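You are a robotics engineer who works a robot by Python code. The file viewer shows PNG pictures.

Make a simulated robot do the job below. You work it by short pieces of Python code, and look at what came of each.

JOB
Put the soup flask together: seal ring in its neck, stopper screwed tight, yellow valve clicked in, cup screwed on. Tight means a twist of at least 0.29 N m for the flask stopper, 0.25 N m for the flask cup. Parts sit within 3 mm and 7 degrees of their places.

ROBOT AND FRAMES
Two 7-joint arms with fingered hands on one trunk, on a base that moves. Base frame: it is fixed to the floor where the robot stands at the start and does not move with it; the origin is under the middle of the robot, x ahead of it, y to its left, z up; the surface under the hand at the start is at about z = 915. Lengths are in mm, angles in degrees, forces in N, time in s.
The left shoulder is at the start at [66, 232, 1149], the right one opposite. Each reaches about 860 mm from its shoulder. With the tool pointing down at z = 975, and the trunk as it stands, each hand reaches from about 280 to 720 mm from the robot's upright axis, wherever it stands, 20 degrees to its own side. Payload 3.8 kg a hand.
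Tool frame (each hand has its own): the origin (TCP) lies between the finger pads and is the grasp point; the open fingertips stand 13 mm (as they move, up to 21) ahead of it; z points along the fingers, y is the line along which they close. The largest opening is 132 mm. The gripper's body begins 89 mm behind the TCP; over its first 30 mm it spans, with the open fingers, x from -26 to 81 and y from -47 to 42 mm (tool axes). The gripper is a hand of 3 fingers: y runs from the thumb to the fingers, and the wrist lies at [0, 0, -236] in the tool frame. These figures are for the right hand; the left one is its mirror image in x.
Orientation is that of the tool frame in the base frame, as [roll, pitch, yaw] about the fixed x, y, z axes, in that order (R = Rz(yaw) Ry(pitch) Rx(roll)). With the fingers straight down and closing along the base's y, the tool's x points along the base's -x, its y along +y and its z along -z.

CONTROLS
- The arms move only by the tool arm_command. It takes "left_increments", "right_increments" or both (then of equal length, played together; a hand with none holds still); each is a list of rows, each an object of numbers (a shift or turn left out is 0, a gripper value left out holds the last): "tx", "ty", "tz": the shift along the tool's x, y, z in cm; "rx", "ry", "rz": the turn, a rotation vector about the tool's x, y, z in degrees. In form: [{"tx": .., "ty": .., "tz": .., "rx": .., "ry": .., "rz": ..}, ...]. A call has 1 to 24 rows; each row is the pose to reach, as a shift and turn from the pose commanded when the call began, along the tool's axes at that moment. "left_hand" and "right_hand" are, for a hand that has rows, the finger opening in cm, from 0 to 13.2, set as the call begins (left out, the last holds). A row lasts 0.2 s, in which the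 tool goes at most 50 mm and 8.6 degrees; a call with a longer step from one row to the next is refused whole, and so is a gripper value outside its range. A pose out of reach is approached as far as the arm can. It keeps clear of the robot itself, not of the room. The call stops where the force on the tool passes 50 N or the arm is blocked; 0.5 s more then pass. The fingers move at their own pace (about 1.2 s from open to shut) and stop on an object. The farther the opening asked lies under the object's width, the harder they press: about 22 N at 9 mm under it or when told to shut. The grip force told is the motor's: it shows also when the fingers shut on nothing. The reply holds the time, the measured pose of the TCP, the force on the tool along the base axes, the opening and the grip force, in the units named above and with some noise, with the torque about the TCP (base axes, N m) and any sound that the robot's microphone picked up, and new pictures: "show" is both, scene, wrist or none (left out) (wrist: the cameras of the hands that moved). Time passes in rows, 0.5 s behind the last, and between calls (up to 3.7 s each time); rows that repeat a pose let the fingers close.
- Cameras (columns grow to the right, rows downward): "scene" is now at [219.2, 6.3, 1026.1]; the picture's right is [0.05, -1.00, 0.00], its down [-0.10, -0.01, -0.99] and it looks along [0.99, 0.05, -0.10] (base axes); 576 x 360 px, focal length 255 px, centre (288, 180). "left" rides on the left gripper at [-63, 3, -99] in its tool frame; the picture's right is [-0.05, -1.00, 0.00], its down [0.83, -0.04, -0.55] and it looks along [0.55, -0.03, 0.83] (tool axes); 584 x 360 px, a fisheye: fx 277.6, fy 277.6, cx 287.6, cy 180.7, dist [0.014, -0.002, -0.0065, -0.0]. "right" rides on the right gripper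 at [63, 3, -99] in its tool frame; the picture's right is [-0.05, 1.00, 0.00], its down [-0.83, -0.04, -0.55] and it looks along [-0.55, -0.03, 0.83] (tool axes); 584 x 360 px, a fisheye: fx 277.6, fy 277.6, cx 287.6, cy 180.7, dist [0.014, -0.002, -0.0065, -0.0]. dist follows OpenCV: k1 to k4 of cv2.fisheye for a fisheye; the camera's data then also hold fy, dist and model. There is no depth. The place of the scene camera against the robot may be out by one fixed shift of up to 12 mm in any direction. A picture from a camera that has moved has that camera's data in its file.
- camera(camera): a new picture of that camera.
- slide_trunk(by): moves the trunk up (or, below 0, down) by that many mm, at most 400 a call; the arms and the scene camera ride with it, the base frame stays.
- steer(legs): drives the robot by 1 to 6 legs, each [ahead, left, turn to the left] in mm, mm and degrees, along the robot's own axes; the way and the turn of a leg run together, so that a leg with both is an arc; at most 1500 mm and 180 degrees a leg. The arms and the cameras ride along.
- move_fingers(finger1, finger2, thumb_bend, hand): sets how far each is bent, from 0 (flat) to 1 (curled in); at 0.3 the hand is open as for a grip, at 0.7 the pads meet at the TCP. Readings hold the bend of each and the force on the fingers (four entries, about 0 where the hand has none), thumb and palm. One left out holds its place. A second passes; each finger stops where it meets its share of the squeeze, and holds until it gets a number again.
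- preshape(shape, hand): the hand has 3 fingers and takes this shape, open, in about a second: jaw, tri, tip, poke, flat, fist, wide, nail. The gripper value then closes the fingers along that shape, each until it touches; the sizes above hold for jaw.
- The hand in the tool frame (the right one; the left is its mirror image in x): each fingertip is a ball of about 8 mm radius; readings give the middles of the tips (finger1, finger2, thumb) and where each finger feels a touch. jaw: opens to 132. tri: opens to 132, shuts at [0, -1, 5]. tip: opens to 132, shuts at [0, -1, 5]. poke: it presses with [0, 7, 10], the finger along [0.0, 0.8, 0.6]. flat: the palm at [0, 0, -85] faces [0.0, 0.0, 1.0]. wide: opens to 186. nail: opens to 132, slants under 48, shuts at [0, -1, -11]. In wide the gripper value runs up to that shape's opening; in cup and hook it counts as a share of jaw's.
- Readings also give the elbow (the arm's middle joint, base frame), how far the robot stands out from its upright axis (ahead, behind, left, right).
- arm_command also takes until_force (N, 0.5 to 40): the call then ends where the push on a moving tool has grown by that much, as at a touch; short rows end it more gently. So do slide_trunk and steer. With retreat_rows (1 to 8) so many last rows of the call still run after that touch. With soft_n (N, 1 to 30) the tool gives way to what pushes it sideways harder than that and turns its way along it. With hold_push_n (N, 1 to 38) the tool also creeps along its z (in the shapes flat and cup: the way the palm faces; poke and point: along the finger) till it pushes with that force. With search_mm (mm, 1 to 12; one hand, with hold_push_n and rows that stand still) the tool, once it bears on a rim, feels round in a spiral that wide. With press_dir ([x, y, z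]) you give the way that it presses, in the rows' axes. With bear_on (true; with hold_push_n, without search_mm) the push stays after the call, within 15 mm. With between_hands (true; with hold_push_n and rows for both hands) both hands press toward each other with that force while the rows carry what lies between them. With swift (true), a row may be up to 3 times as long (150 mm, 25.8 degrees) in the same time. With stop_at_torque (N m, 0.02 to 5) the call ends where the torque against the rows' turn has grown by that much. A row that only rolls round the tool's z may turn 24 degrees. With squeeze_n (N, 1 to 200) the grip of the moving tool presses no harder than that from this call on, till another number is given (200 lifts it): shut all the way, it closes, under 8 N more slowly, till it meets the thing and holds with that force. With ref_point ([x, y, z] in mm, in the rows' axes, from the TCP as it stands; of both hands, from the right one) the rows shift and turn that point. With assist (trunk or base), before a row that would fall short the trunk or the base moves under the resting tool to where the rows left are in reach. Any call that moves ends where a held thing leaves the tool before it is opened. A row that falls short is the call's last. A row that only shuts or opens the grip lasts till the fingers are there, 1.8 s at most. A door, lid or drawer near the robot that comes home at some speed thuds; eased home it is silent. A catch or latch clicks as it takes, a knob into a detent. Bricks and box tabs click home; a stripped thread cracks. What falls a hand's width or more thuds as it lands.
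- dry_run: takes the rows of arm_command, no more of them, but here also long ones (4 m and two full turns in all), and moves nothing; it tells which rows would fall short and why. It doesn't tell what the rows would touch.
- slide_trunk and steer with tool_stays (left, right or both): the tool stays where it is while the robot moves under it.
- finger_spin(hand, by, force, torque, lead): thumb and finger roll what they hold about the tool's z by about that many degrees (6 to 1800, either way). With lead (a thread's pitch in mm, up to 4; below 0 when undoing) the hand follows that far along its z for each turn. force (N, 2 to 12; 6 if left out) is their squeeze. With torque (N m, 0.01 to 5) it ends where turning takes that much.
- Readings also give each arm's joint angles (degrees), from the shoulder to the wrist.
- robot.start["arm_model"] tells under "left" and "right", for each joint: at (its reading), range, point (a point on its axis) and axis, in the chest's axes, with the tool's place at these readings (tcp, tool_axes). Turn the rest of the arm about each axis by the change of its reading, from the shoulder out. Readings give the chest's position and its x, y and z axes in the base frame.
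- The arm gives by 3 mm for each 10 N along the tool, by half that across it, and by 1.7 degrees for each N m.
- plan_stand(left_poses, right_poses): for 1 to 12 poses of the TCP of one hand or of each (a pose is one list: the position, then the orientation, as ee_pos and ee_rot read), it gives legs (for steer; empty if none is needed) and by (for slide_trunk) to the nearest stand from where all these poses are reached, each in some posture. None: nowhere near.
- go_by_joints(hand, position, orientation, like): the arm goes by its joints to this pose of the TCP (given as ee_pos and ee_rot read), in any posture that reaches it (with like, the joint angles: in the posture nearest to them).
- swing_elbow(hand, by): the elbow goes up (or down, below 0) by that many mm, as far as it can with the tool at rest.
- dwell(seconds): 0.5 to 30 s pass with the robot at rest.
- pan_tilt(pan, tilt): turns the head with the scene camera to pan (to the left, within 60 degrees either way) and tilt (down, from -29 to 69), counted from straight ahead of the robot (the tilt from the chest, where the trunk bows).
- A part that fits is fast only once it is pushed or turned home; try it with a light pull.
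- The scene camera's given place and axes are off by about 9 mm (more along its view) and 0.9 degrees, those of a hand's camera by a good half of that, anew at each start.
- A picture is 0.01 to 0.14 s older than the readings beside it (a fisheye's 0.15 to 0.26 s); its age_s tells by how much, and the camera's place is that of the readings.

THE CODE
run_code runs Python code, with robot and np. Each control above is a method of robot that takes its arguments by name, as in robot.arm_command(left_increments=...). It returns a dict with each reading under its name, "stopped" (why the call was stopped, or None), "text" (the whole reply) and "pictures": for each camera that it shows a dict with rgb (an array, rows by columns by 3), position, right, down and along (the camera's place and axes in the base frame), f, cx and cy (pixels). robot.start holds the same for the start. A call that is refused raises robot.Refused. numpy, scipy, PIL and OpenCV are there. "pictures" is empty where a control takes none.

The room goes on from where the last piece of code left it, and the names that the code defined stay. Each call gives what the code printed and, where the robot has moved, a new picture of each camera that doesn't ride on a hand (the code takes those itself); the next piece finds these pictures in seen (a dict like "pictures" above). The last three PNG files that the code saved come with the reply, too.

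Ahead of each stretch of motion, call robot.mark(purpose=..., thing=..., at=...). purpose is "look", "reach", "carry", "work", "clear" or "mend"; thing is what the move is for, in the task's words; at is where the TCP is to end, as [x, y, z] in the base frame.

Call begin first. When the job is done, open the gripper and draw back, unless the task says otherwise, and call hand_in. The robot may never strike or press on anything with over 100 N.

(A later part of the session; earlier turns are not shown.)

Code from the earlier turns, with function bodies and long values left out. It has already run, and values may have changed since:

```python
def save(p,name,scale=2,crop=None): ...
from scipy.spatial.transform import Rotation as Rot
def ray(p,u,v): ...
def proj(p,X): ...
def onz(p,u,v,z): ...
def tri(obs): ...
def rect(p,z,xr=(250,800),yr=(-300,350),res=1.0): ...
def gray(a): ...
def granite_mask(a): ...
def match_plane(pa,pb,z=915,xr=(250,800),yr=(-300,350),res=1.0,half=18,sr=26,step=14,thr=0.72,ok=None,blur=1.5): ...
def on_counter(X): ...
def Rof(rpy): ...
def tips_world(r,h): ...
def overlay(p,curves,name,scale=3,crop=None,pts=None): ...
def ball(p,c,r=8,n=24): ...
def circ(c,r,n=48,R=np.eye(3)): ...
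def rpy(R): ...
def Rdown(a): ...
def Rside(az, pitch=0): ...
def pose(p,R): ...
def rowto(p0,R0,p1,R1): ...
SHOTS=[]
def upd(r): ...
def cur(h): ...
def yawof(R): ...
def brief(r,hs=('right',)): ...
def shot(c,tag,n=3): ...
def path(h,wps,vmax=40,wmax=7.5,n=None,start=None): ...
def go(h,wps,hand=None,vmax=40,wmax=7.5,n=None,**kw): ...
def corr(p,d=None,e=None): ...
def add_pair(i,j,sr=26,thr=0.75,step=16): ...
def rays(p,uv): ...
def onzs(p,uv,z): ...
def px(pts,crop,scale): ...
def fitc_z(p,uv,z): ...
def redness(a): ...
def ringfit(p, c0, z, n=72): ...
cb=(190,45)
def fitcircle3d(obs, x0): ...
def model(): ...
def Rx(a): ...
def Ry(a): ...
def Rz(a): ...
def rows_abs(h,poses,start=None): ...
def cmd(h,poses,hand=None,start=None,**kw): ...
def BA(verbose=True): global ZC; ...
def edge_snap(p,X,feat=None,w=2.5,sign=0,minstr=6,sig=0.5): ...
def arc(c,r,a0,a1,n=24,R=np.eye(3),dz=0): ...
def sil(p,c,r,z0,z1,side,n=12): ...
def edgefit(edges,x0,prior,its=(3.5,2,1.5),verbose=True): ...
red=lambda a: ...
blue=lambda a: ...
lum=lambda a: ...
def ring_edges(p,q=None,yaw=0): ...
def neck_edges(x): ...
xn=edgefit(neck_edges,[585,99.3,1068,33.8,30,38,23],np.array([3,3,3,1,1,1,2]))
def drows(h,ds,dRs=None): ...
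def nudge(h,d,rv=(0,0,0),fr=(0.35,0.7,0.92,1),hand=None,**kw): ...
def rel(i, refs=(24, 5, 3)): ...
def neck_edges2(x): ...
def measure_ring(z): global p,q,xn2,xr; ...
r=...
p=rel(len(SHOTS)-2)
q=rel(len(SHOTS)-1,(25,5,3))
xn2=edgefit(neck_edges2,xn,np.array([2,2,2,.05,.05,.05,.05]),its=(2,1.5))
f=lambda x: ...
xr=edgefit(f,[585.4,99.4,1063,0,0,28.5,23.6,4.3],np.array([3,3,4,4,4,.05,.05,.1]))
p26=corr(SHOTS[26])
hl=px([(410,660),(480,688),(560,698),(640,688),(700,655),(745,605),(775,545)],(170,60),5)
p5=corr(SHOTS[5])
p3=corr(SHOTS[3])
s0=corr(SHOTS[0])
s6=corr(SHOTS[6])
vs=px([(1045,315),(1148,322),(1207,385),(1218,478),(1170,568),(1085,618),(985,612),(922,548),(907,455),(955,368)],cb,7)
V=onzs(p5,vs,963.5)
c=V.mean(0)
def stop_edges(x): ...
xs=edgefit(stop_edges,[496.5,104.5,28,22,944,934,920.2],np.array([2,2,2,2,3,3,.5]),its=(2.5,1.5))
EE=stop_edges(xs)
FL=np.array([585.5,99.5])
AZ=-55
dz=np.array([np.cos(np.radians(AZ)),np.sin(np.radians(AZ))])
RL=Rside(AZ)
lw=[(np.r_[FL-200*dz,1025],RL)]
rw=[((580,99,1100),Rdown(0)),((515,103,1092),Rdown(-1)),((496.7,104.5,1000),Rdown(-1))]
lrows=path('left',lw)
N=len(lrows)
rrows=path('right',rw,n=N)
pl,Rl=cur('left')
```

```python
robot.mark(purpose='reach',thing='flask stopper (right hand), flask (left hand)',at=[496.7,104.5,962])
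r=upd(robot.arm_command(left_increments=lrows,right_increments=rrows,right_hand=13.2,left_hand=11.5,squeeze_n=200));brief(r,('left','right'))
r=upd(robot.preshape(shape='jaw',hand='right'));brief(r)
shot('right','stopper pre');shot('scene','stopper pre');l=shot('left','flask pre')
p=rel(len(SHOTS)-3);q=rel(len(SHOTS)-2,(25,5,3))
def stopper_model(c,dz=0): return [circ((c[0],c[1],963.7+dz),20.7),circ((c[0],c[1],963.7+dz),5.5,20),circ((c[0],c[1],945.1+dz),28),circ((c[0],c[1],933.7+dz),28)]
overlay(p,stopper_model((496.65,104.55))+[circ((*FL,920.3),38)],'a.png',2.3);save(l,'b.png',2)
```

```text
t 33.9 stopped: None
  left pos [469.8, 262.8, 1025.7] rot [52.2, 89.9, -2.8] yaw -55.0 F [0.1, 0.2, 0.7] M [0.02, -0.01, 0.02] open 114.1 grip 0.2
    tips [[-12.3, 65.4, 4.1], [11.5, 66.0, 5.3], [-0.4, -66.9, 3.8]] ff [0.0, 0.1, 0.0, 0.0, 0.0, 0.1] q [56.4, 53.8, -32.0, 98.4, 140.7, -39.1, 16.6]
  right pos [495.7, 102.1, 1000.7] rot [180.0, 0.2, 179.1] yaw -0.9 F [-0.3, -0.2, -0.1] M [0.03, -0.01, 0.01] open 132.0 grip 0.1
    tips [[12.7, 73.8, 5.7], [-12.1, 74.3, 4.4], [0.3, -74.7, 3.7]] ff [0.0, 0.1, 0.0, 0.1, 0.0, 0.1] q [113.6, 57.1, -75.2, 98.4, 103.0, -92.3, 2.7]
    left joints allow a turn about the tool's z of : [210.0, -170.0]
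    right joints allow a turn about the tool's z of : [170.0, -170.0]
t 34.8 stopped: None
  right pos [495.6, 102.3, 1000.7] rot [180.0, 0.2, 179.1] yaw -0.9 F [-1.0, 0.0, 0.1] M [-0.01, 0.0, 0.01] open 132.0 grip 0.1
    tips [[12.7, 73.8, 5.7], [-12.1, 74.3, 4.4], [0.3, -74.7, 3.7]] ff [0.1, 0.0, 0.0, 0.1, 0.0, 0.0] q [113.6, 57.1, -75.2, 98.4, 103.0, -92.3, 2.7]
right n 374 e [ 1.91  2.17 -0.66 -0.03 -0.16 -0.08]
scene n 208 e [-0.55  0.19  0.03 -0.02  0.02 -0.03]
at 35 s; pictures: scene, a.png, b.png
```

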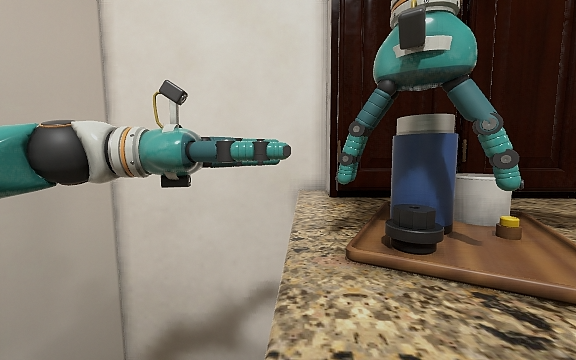

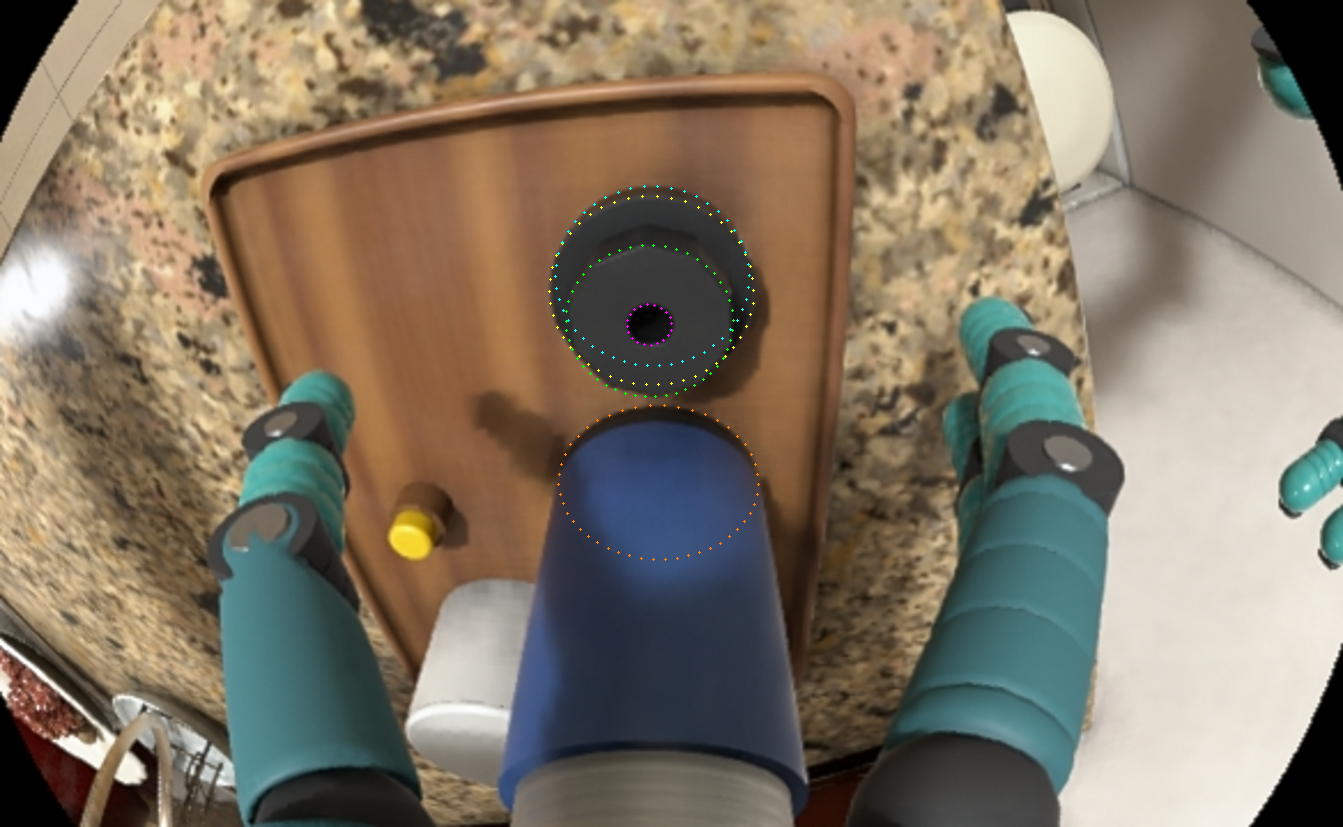

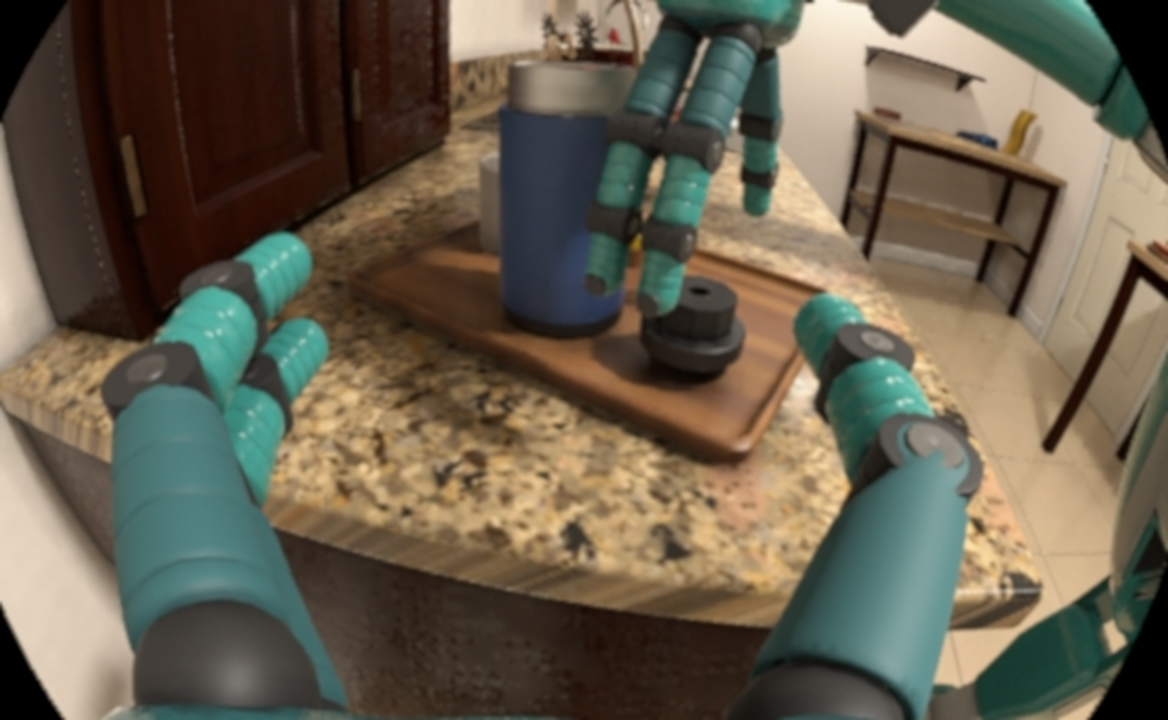

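```python
def true_tcp(i):
    sh=SHOTS[i];h=sh['cam'];e=sh.get('e',np.zeros(6));t=np.array(sh['read'][h+'_ee_pos']);dR=Rot.from_rotvec(e[3:],degrees=True).as_matrix()
    return sh['position']+e[:3]+dR@(t-sh['position']),dR@Rof(sh['read'][h+'_ee_rot'])
t,R=true_tcp(len(SHOTS)-3);d=np.array([496.7,104.5,962.3])-t;print(t,d)
nudge('right',d,fr=(0.1,0.3,0.55,0.78,0.93,1),hand=5.4)
shot('right','stopper down');p=rel(len(SHOTS)-1);print(true_tcp(len(SHOTS)-1)[0])
q=shot('scene','stopper down')
overlay(p,stopper_model((496.65,104.55)),'a.png',4,(140,80,440,260));save(q,'b.png',9,(350,160,490,260))
```

```text
[ 497.78  104.34 1000.22] [ -1.08   0.16 -37.92]
t 36.5 stopped: None
  right pos [495.2, 104.3, 962.8] rot [180.0, 0.2, 179.1] yaw -0.9 F [-0.1, 0.6, 0.0] M [0.01, -0.04, -0.02] open 56.6 grip 0.1
    tips [[11.7, 34.7, 6.2], [-12.2, 35.7, 5.6], [-0.3, -38.9, 5.0]] ff [0.0, 0.1, 0.0, 0.0, 0.1, 0.0] q [111.1, 56.6, -77.8, 100.1, 100.3, -88.1, 3.6]
    right joints allow a turn about the tool's z of : [170.0, -170.0]
right n 359 e [ 1.31  1.85 -0.42 -0.09 -0.1  -0.18]
[496.67 105.8  962.51]
at 36 s; pictures: scene, a.png, b.png
```

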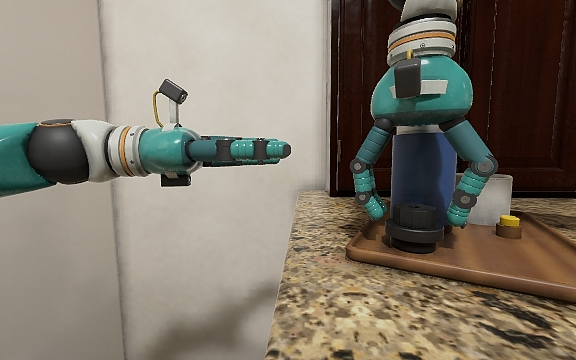

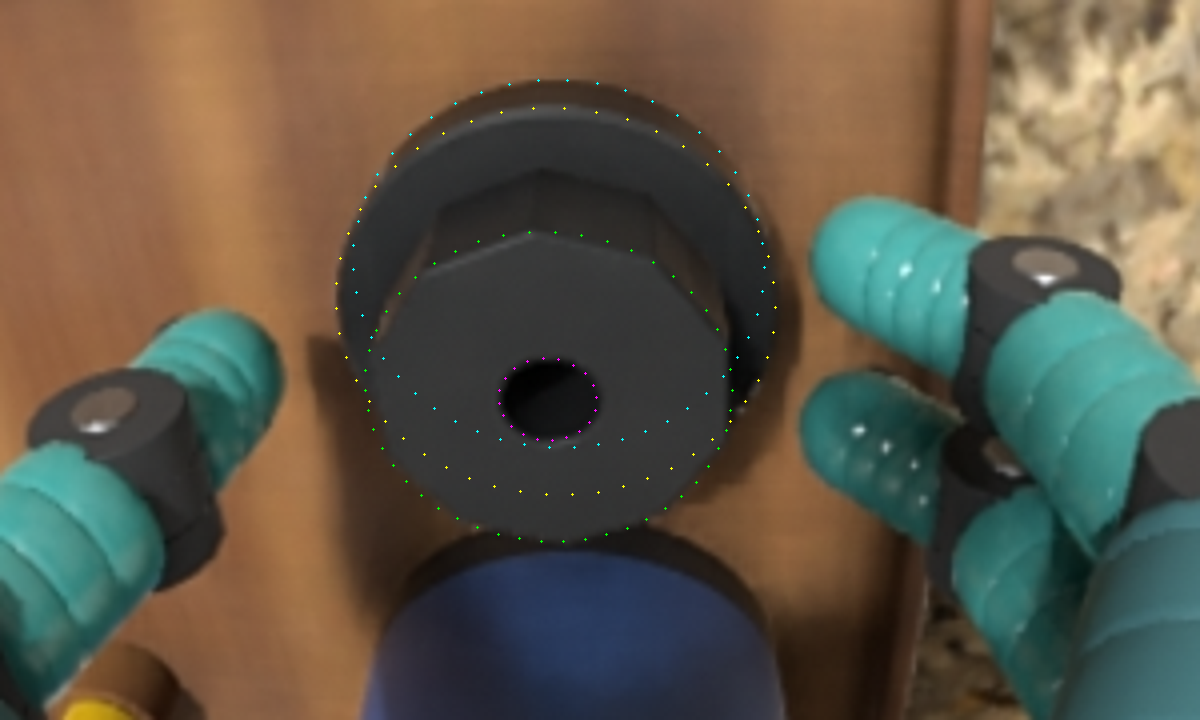

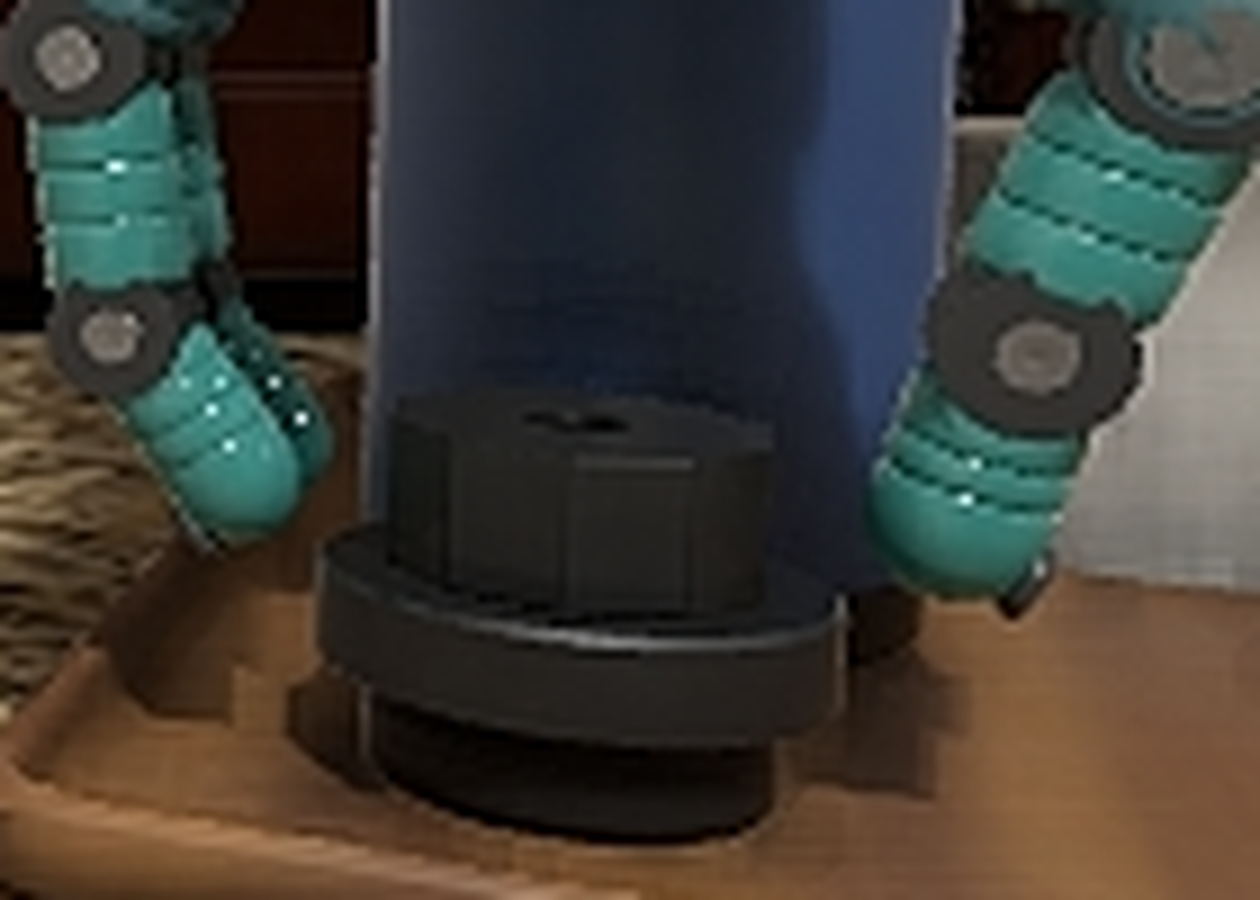

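```python
r=upd(robot.arm_command(right_increments=drows('right',[(0,-0.5,0.2)]*5),right_hand=0));brief(r)
shot('right','stopper shut');p=rel(len(SHOTS)-1);print(true_tcp(len(SHOTS)-1)[0])
q=shot('scene','stopper shut')
overlay(p,stopper_model((496.65,104.55)),'a.png',4,(140,80,440,260));save(q,'b.png',9,(350,160,490,260))
```

```text
t 38.2 stopped: None
  right pos [495.6, 103.3, 962.8] rot [180.0, 0.2, 179.1] yaw -0.9 F [-0.4, 0.0, -0.3] M [0.0, 0.0, 0.03] open 34.6 grip 22.4
    tips [[11.8, 23.5, 4.9], [-12.0, 23.4, 4.4], [-0.3, -25.5, 3.4]] ff [9.8, 9.6, 0.1, 0.0, 18.4, 0.0] q [111.0, 56.7, -77.8, 100.1, 100.2, -88.1, 3.5]
    left_mean force : [-0.07, 0.26, 0.2]
    right_mean force : [-0.09, -0.25, 0.42]
    right_touch : [[10.3, 18.7, 4.8], [-9.8, 19.7, 5.4], [-1.8, -20.1, 3.2]]
    right joints allow a turn about the tool's z of : [170.0, -170.0]
right n 410 e [ 0.83  1.23 -0.13  0.03 -0.21 -0.12]
[496.78 104.45 962.91]
at 38 s; pictures: scene, a.png, b.png
```

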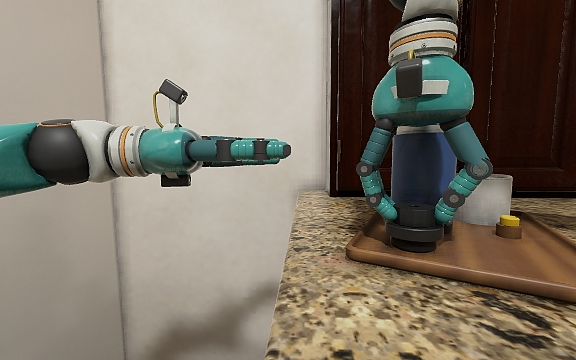

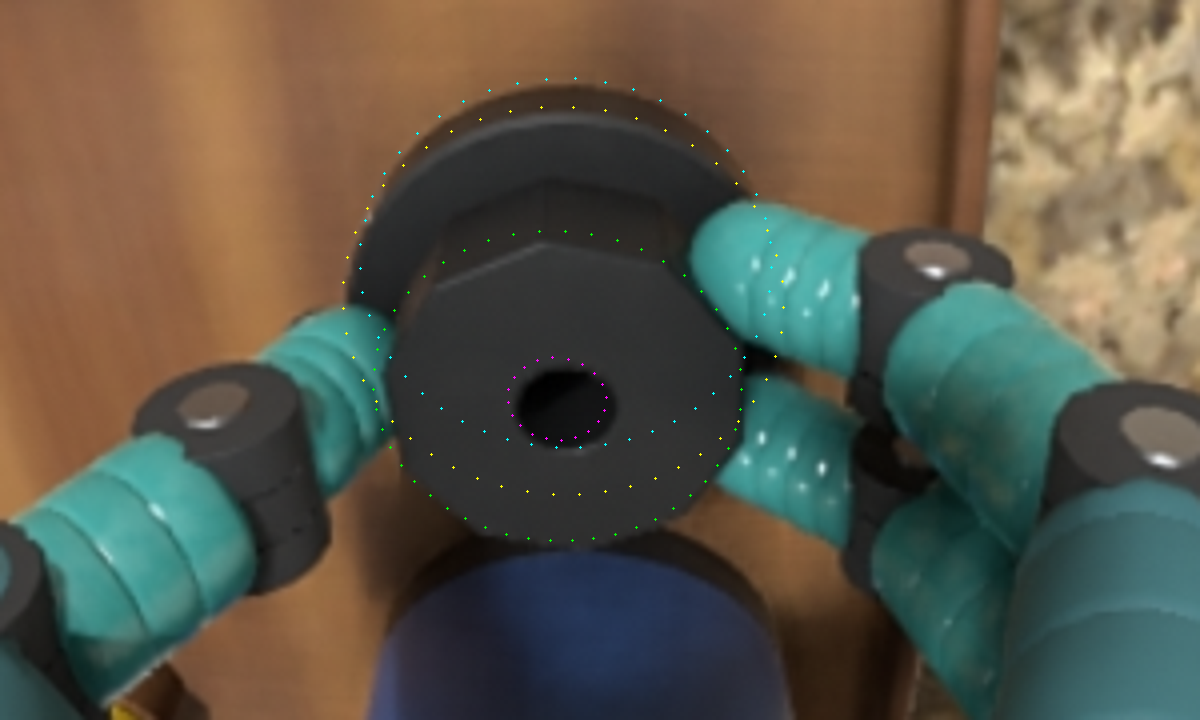

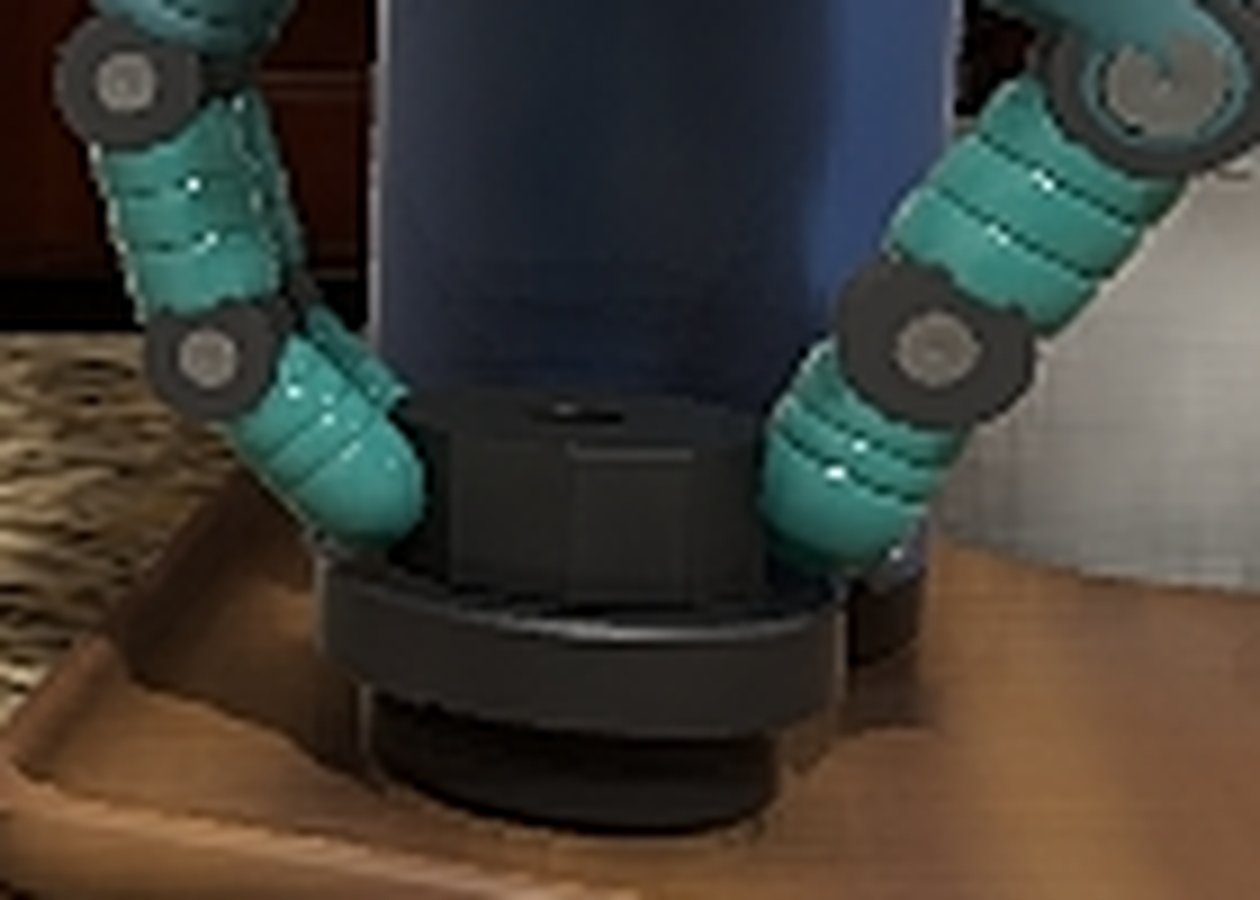

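```python
robot.mark(purpose='carry',thing='flask stopper',at=[585,99,1108])
N=22
pr,Rr=cur('right');pl,Rl=cur('left')
ease=lambda u:np.clip(u,0,1)**2*(3-2*np.clip(u,0,1))
k=np.arange(N)+0.5;w=np.minimum(1,np.minimum(k,N-k)/2.5);cu=np.cumsum(w)/w.sum()
RP=[];LP=[]
for i in range(N):
    u=(i+1)/N
    z=pr[2]+(1128-pr[2])*ease(u/0.58)-6*ease((u-0.8)/0.2)
    xy=pr[:2]+(np.array([584.3,98.5])-pr[:2])*ease((u-0.42)/0.5)
    RP.append((np.r_[xy,z],Rdown(-1+141*cu[i])))
    f=ease((u-0.35)/0.65);LP.append((pl+(np.r_[FL-3*dz,1000]-pl)*f,RL))
rr=rows_abs('right',RP);lr=rows_abs('left',LP)
for a,b in zip(RP,LP):print(a[0],round(yawof(a[1])),b[0])
print(robot.dry_run(left_increments=lr,right_increments=rr)['text'])
```

```text
[495.6  103.3  965.68] 0 [ 469.9  262.8 1025.7]
[495.6 103.3 973.7] 5 [ 469.9  262.8 1025.7]
[495.6 103.3 985.9] 12 [ 469.9  262.8 1025.7]
[ 495.6   103.3  1001.32] 19 [ 469.9  262.8 1025.7]
[ 495.6   103.3  1019.02] 26 [ 469.9  262.8 1025.7]
[ 495.6   103.3  1038.03] 34 [ 469.9  262.8 1025.7]
[ 495.6  103.3 1057.4] 41 [ 469.9  262.8 1025.7]
[ 495.6   103.3  1076.18] 48 [ 470.05  262.59 1025.67]
[ 495.6   103.3  1093.42] 55 [ 472.55  259.05 1025.1 ]
[ 496.81  103.23 1108.16] 62 [ 477.79  251.66 1023.92]
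[ 501.69  102.97 1119.44] 70 [ 485.29  241.06 1022.23]
[ 509.55  102.55 1126.31] 77 [ 494.6   227.92 1020.13]
[ 519.61  102.   1128.  ] 84 [ 505.23  212.89 1017.73]
[ 531.05  101.38 1128.  ] 91 [ 516.73  196.65 1015.13]
[ 543.09  100.73 1128.  ] 98 [ 528.63  179.85 1012.45]
[ 554.92  100.09 1128.  ] 105 [ 540.46  163.14 1009.78]
[ 565.75   99.5  1128.  ] 113 [ 551.75  147.2  1007.23]
[ 574.76   99.02 1127.86] 120 [ 562.03  132.67 1004.91]
[ 581.17   98.67 1126.56] 127 [ 570.85  120.22 1002.92]
[ 584.18   98.51 1124.59] 134 [ 577.72  110.52 1001.37]
[ 584.3    98.5  1122.79] 139 [ 582.19  104.21 1000.36]
[ 584.3   98.5 1122. ] 140 [ 583.78  101.96 1000.  ]
every row is in reach
left fingertips at the last pose, as now bent (base frame): [[641.0, 135.0, 1013.0], [641.0, 135.0, 989.0], [532.0, 60.0, 1001.0]]
right fingertips at the last pose, as now bent (base frame): [[578.0, 73.0, 1117.0], [559.0, 88.0, 1117.0], [600.0, 118.0, 1119.0]]
at 38 s; pictures: scene
```

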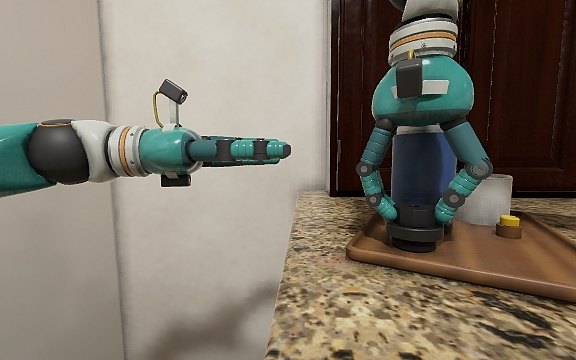

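```python
r=upd(robot.arm_command(left_increments=lr,right_increments=rr));brief(r,('left','right'))
shot('right','stopper over');shot('scene','stopper over');l=shot('left','flask around')
save(SHOTS[-3],'a.png',2.3);save(l,'b.png',2.3)
l=rel(len(SHOTS)-1,(5,24,1));print(true_tcp(len(SHOTS)-1)[0])
overlay(l,[circ((*FL,920.3),38),circ((*FL,1044.8),38),sil(l,FL,38,930,1040,1),sil(l,FL,38,930,1040,-1)],'b.png',2.3);
```

```text
t 42.9 stopped: None
  left pos [583.3, 100.5, 999.5] rot [34.7, 89.8, -20.3] yaw -55.0 F [-0.7, -0.2, 0.0] M [-0.03, 0.0, 0.02] open 114.1 grip 0.0
    tips [[-12.3, 65.4, 4.1], [11.5, 66.0, 5.3], [-0.4, -66.9, 3.8]] ff [0.0, 0.1, 0.0, 0.0, 0.0, 0.1] q [72.9, 29.0, -46.9, 80.3, 130.0, -27.0, 18.4]
  right pos [584.0, 97.0, 1120.8] rot [179.9, 0.3, -39.9] yaw 140.1 F [0.1, -0.2, -0.4] M [0.0, 0.02, 0.01] open 34.6 grip 22.2
    tips [[11.8, 23.5, 4.9], [-12.0, 23.4, 4.4], [-0.3, -25.5, 3.4]] ff [9.6, 9.6, 0.1, 0.1, 18.3, 0.1] q [123.7, 51.9, -73.1, 66.5, 105.1, -107.1, -160.1]
    right_touch : [[9.8, 17.8, 5.9], [-9.6, 19.1, 4.9], [-1.9, -20.3, 2.7]]
    left joints allow a turn about the tool's z of : [200.0, -170.0]
    right joints allow a turn about the tool's z of : [340.0, -10.0]
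left n 11 e [ 0.47  2.69 -1.54 -0.03 -0.26 -0.51]
[583.3  102.68 998.24]
at 43 s; pictures: scene, a.png, b.png
```

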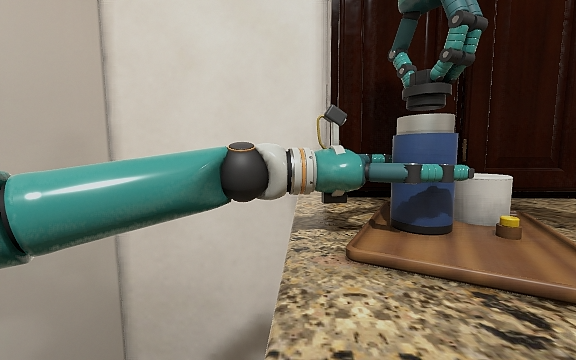

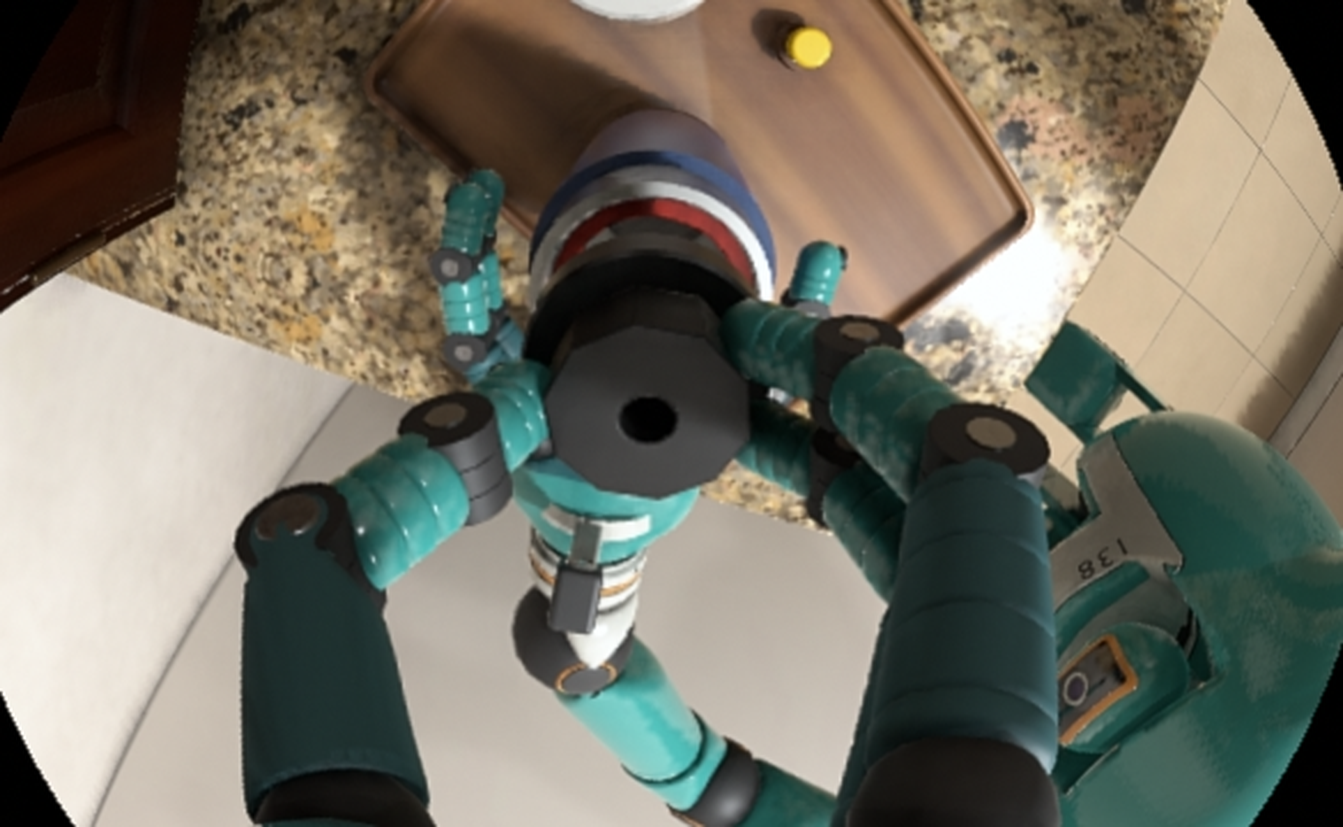

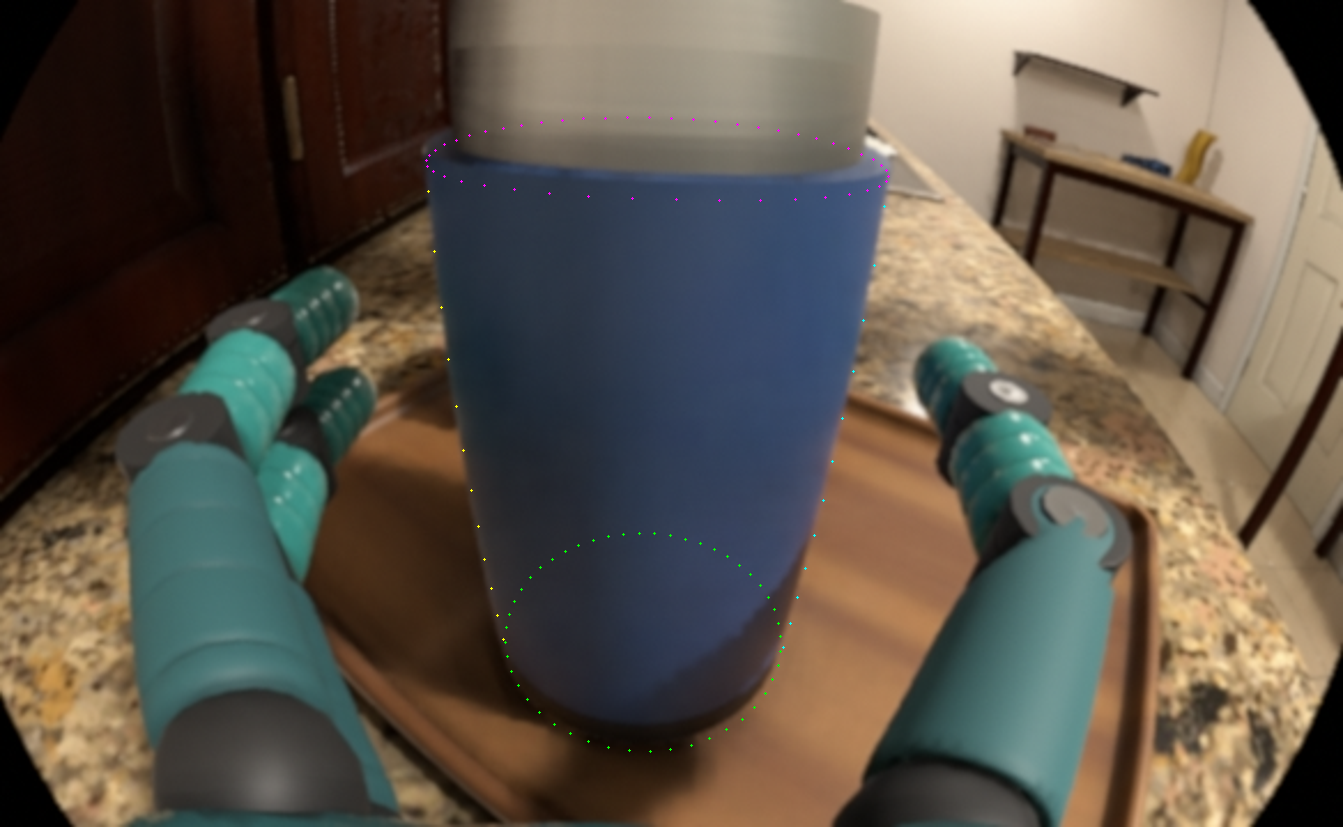

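```python
robot.mark(purpose='reach',thing='flask (left hand steadies it)',at=[584,102,1000])
r=upd(robot.arm_command(left_increments=[{}]*5,left_hand=0));brief(r,('left','right'))
shot('right','stopper over2');shot('scene','stopper over2');l=shot('left','flask held')
p=rel(len(SHOTS)-3);q=rel(len(SHOTS)-2,(25,5,3));t,R=true_tcp(len(SHOTS)-3);print(t)
def neck_model(c): return [circ(c,33.8),circ(c,29.8),circ(np.array(c)-(0,0,23.3),38)]
dzs=t[2]+1-962.9
overlay(p,neck_model((*FL,1068.1))+stopper_model(t[:2]+(-1,-0.2),dzs),'a.png',5,(170,40,400,230))
overlay(q,neck_model((*FL,1068.1))+stopper_model(t[:2]+(-1,-0.2),dzs)+[circ((t[0]-1,t[1],920.3+dzs),22.1)],'b.png',10,(370,55,490,150));
```

```text
t 46.1 stopped: None
  left pos [583.4, 100.6, 999.7] rot [28.7, 89.8, -26.4] yaw -55.1 F [0.6, -0.5, -0.4] M [0.03, -0.04, 0.01] open 67.8 grip 22.2
    tips [[-11.6, 40.4, 4.1], [12.5, 40.4, 5.1], [-0.4, -46.2, 3.4]] ff [10.7, 10.7, 0.0, 0.1, 20.8, 0.0] q [72.9, 29.0, -46.9, 80.3, 130.0, -27.0, 18.4]
  right pos [584.1, 97.0, 1121.1] rot [-180.0, 0.3, -40.0] yaw 140.0 F [0.0, -0.6, -0.8] M [-0.01, 0.0, -0.03] open 34.6 grip 22.0
    tips [[11.6, 22.1, 4.5], [-12.2, 24.0, 4.7], [-0.3, -25.5, 3.4]] ff [10.2, 10.8, 0.0, 0.1, 19.8, 0.1] q [123.7, 51.9, -73.1, 66.6, 105.1, -107.0, -159.9]
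    left_mean force : [0.34, 0.06, 0.11]
    left_touch : [[-11.6, 34.9, 4.9], [12.4, 35.0, 4.7], [0.4, -39.7, 3.8]]
    right_mean force : [-0.01, -0.07, -0.41]
    right_touch : [[9.8, 17.3, 5.0], [-9.9, 18.0, 4.5], [-1.0, -21.3, 3.0]]
    left joints allow a turn about the tool's z of : [200.0, -170.0]
right n 110 e [ 2.4  -1.18  0.92 -0.11 -0.05 -0.12]
scene n 192 e [-0.61  0.36  0.16 -0.02  0.04 -0.08]
[ 586.66   95.73 1121.9 ]
at 46 s; pictures: scene, a.png, b.png
```

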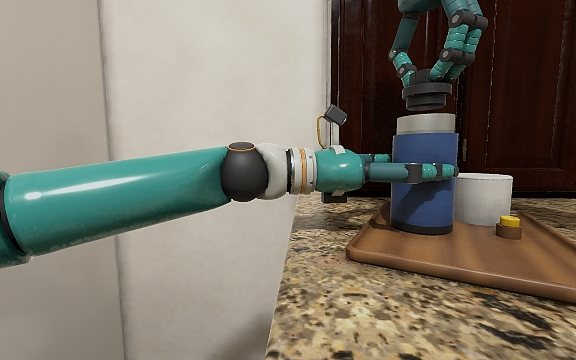

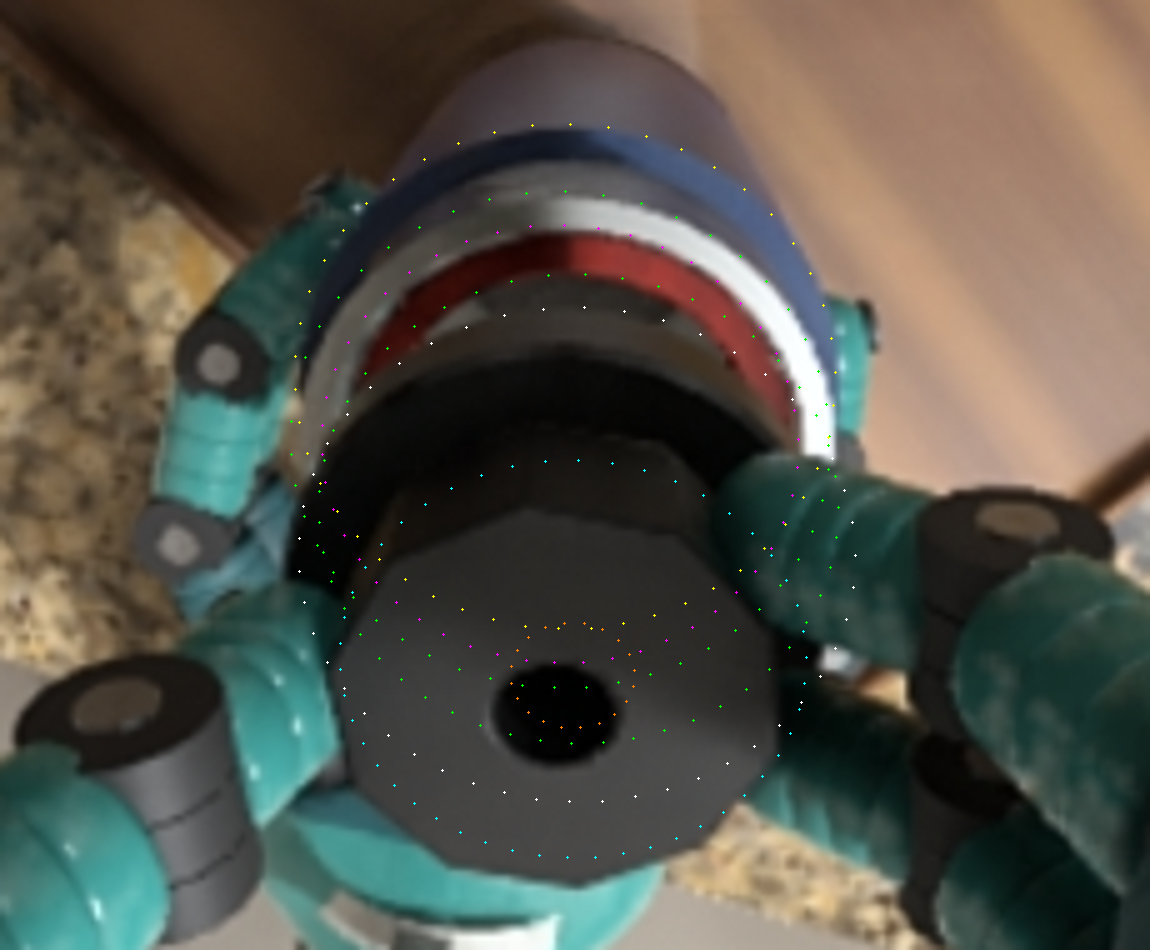

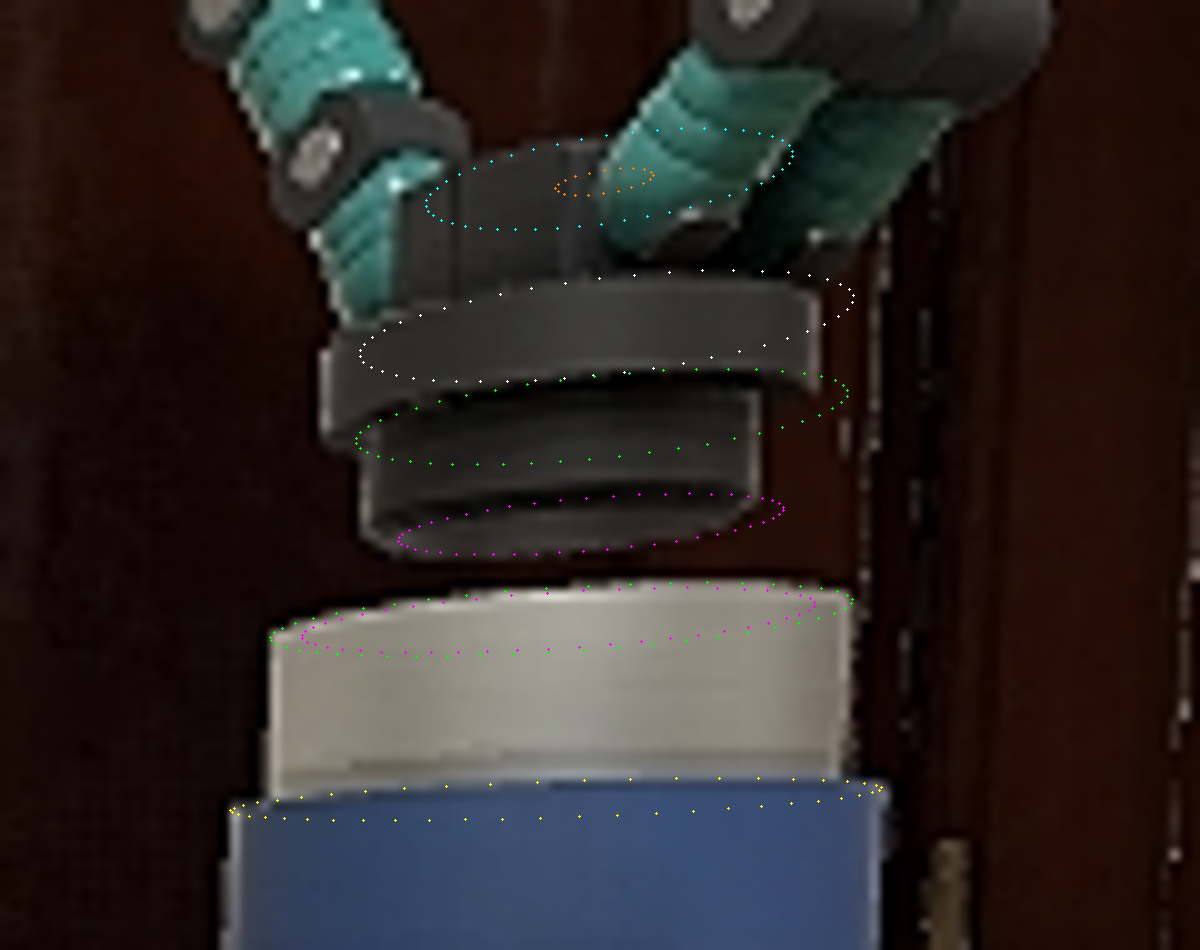

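```python
n=len(SHOTS);ir,isc=n-3,n-2
idx={s_['tag']:i for i,s_ in enumerate(SHOTS) if s_['cam']=='right'};print(idx)
print([add_pair(*k,sr=8,thr=0.7) for k in[(ir,5),(ir,24),(ir,idx['stopper pre']),(idx['stopper pre'],5),(idx['stopper pre'],3),(idx['stopper shut'],5),(idx['stopper shut'],24),(26,24),(28,24),(32,24),(isc,5),(isc,24)]]);BA()
p=corr(SHOTS[ir]);q=corr(SHOTS[isc]);t,R=true_tcp(ir);print(t)
def neck_edges3(p,q,yaw,hand=True):
    def f(x):
        c=x[:3];rn,rin,rb,hn=33.8,29.8,38.0,23.3
        E=[(q,sil(q,c,rn,c[2]-17,c[2]-4,1),lum),(q,sil(q,c,rn,c[2]-17,c[2]-4,-1),lum),(q,arc(c,rb,130,230,dz=-hn),blue),(q,sil(q,c,rb,1015,c[2]-26,-1),lum)]
        if hand:E+=[(p,arc(c,rb,yaw+120,yaw+240,dz=-hn),None),(p,arc(c,rn,yaw+110,yaw+175),lum)]
        return E
    return f
fn=neck_edges3(p,q,140);xn3=edgefit(fn,[*FL,1068.1],np.array([3,3,1]),its=(2.5,1.5))
def stop_edges3(p,q,yaw,plug=True):
    def f(x):
        c=x[:3];R=Rx(x[3])@Ry(x[4]) # c: centre of the top
        def s_(r,a,b,side):
            X=sil(q,c,r,a,b,side,6);X[:,:2]-=c[:2];return c+X@R.T
        E=[(p,arc(c,5.5,0,345,R=R),lum),(p,arc(c,28,yaw+135,yaw+235,R=R,dz=-18.6),lum),(q,s_(28,-28,-21,1),lum),(q,s_(28,-28,-21,-1),lum),(q,arc(c,28,175,250,R=R,dz=-18.6),lum)]
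        if plug:E+=[(q,s_(22.1,-41,-34,1),lum),(q,s_(22.1,-41,-34,-1),lum),(q,arc(c,28,130,240,R=R,dz=-30),lum),(q,arc(c,22.1,-60,60,R=R,dz=-43.4),lum)]
        return E
    return f
h0=tri([(p,*px((557,714),(170,40),5)),(q,*px((575,190),(370,55),10))]);print(h0)
fs=stop_edges3(p,q,140);xs3=edgefit(fs,[*h0[0],0,0],np.array([3,3,3,3,3]),its=(2.5,1.5))
EE=fn(xn3)+fs(xs3)
overlay(p,[X for pp,X,f in EE if pp is p],'a.png',5,(170,40,400,230));overlay(q,[X for pp,X,f in EE if pp is q],'b.png',10,(370,55,490,150));
```

```text
{'start': 2, 'up': 3, 'turned': 5, 'ring pre': 8, 'ring down': 10, 'ring nail': 12, 'ring down2': 14, 'ring close1': 16, 'ring press': 18, 'ring shut': 20, 'ring lift': 22, 'ring over': 30, 'ring over2': 26, 'ring released': 32, 'stopper pre': 34, 'stopper down': 37, 'stopper shut': 39, 'stopper over': 41, 'stopper over2': 44}
[68, 30, 42, 165, 168, 184, 161, 315, 309, 310, 29, 25]
scene [ 3.18  9.78 -0.06 -0.1  -0.22  0.29] +- [0.64 1.38 0.63 0.04 0.1  0.04]
left [ 3.51  4.03 -2.39 -0.15  0.04  0.68] +- [0.79 1.18 1.46 0.11 0.1  0.11]
right [ 5.03  0.35 -7.41  0.65 -0.47 -0.26] +- [0.38 0.83 1.19 0.04 0.06 0.08]
z 913.6078339785643 1.355945507251752
0 scene start [ 0.69 -0.43  0.12 -0.   -0.    0.02]
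1 left start [-0.53 -0.87  0.08 -0.04  0.02  0.01]
2 right start [-0.35  0.53  0.02  0.09  0.04 -0.01]
3 right up [ 0.31  0.27 -0.39  0.05 -0.05 -0.15]
4 scene up [ 0.7  -0.36  0.07 -0.   -0.    0.02]
5 right turned [ 0.08  1.16 -0.43 -0.01 -0.02  0.  ]
6 scene turned [-0.24  0.03 -0.14  0.   -0.    0.  ]
7 left turned [ 0.11  0.93 -0.    0.04 -0.   -0.02]
8 right ring pre [-0.79 -0.66  1.99  0.01  0.02 -0.  ]
9 scene ring pre [-0.66 -0.04  0.11 -0.01  0.02 -0.01]
12 right ring nail [ 0.94 -0.14  0.3  -0.03  0.   -0.06]
22 right ring lift [ 0.04  0.66 -1.21 -0.02  0.02 -0.04]
24 right ring over [-1.85 -2.56  0.28 -0.05  0.16  0.58]
25 scene ring over [-0.16 -0.01 -0.17  0.02 -0.    0.  ]
26 right ring over2 [-0.72 -0.06 -0.3  -0.1   0.05  0.03]
28 right ring over [ 0.54  0.86  1.    0.   -0.01 -0.12]
32 right ring released [ 0.66 -0.32 -1.67 -0.05 -0.01 -0.06]
34 right stopper pre [ 1.09  0.79 -0.4  -0.   -0.1  -0.02]
39 right stopper shut [ 0.1   0.1   0.23  0.02 -0.13 -0.07]
44 right stopper over2 [ 0.56 -0.    0.65 -0.04 -0.01 -0.07]
45 scene stopper over2 [-0.52  0.12 -0.07 -0.01 -0.01 -0.03]
[ 584.73   96.98 1121.71]
x [ 582.4    99.45 1067.82] +- [0.07 0.04 0.09]
[(12, 0.07), (12, -0.2), (24, -0.0), (12, 0.04), (23, 0.13), (24, -0.06)]
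(array([ 581.37,   99.26, 1122.33]), [array([ 0.35, -0.54]), array([-0.22, -0.09])])
x [ 581.5    99.64 1122.98    0.76    0.54] +- [0.08 0.07 0.09 0.2  0.18]
[(24, 0.1), (11, -0.86), (6, -0.28), (6, 0.72), (24, 0.11), (6, -0.52), (6, 1.08), (24, -0.13), (24, 0.17)]
at 46 s; pictures: a.png, b.png
```

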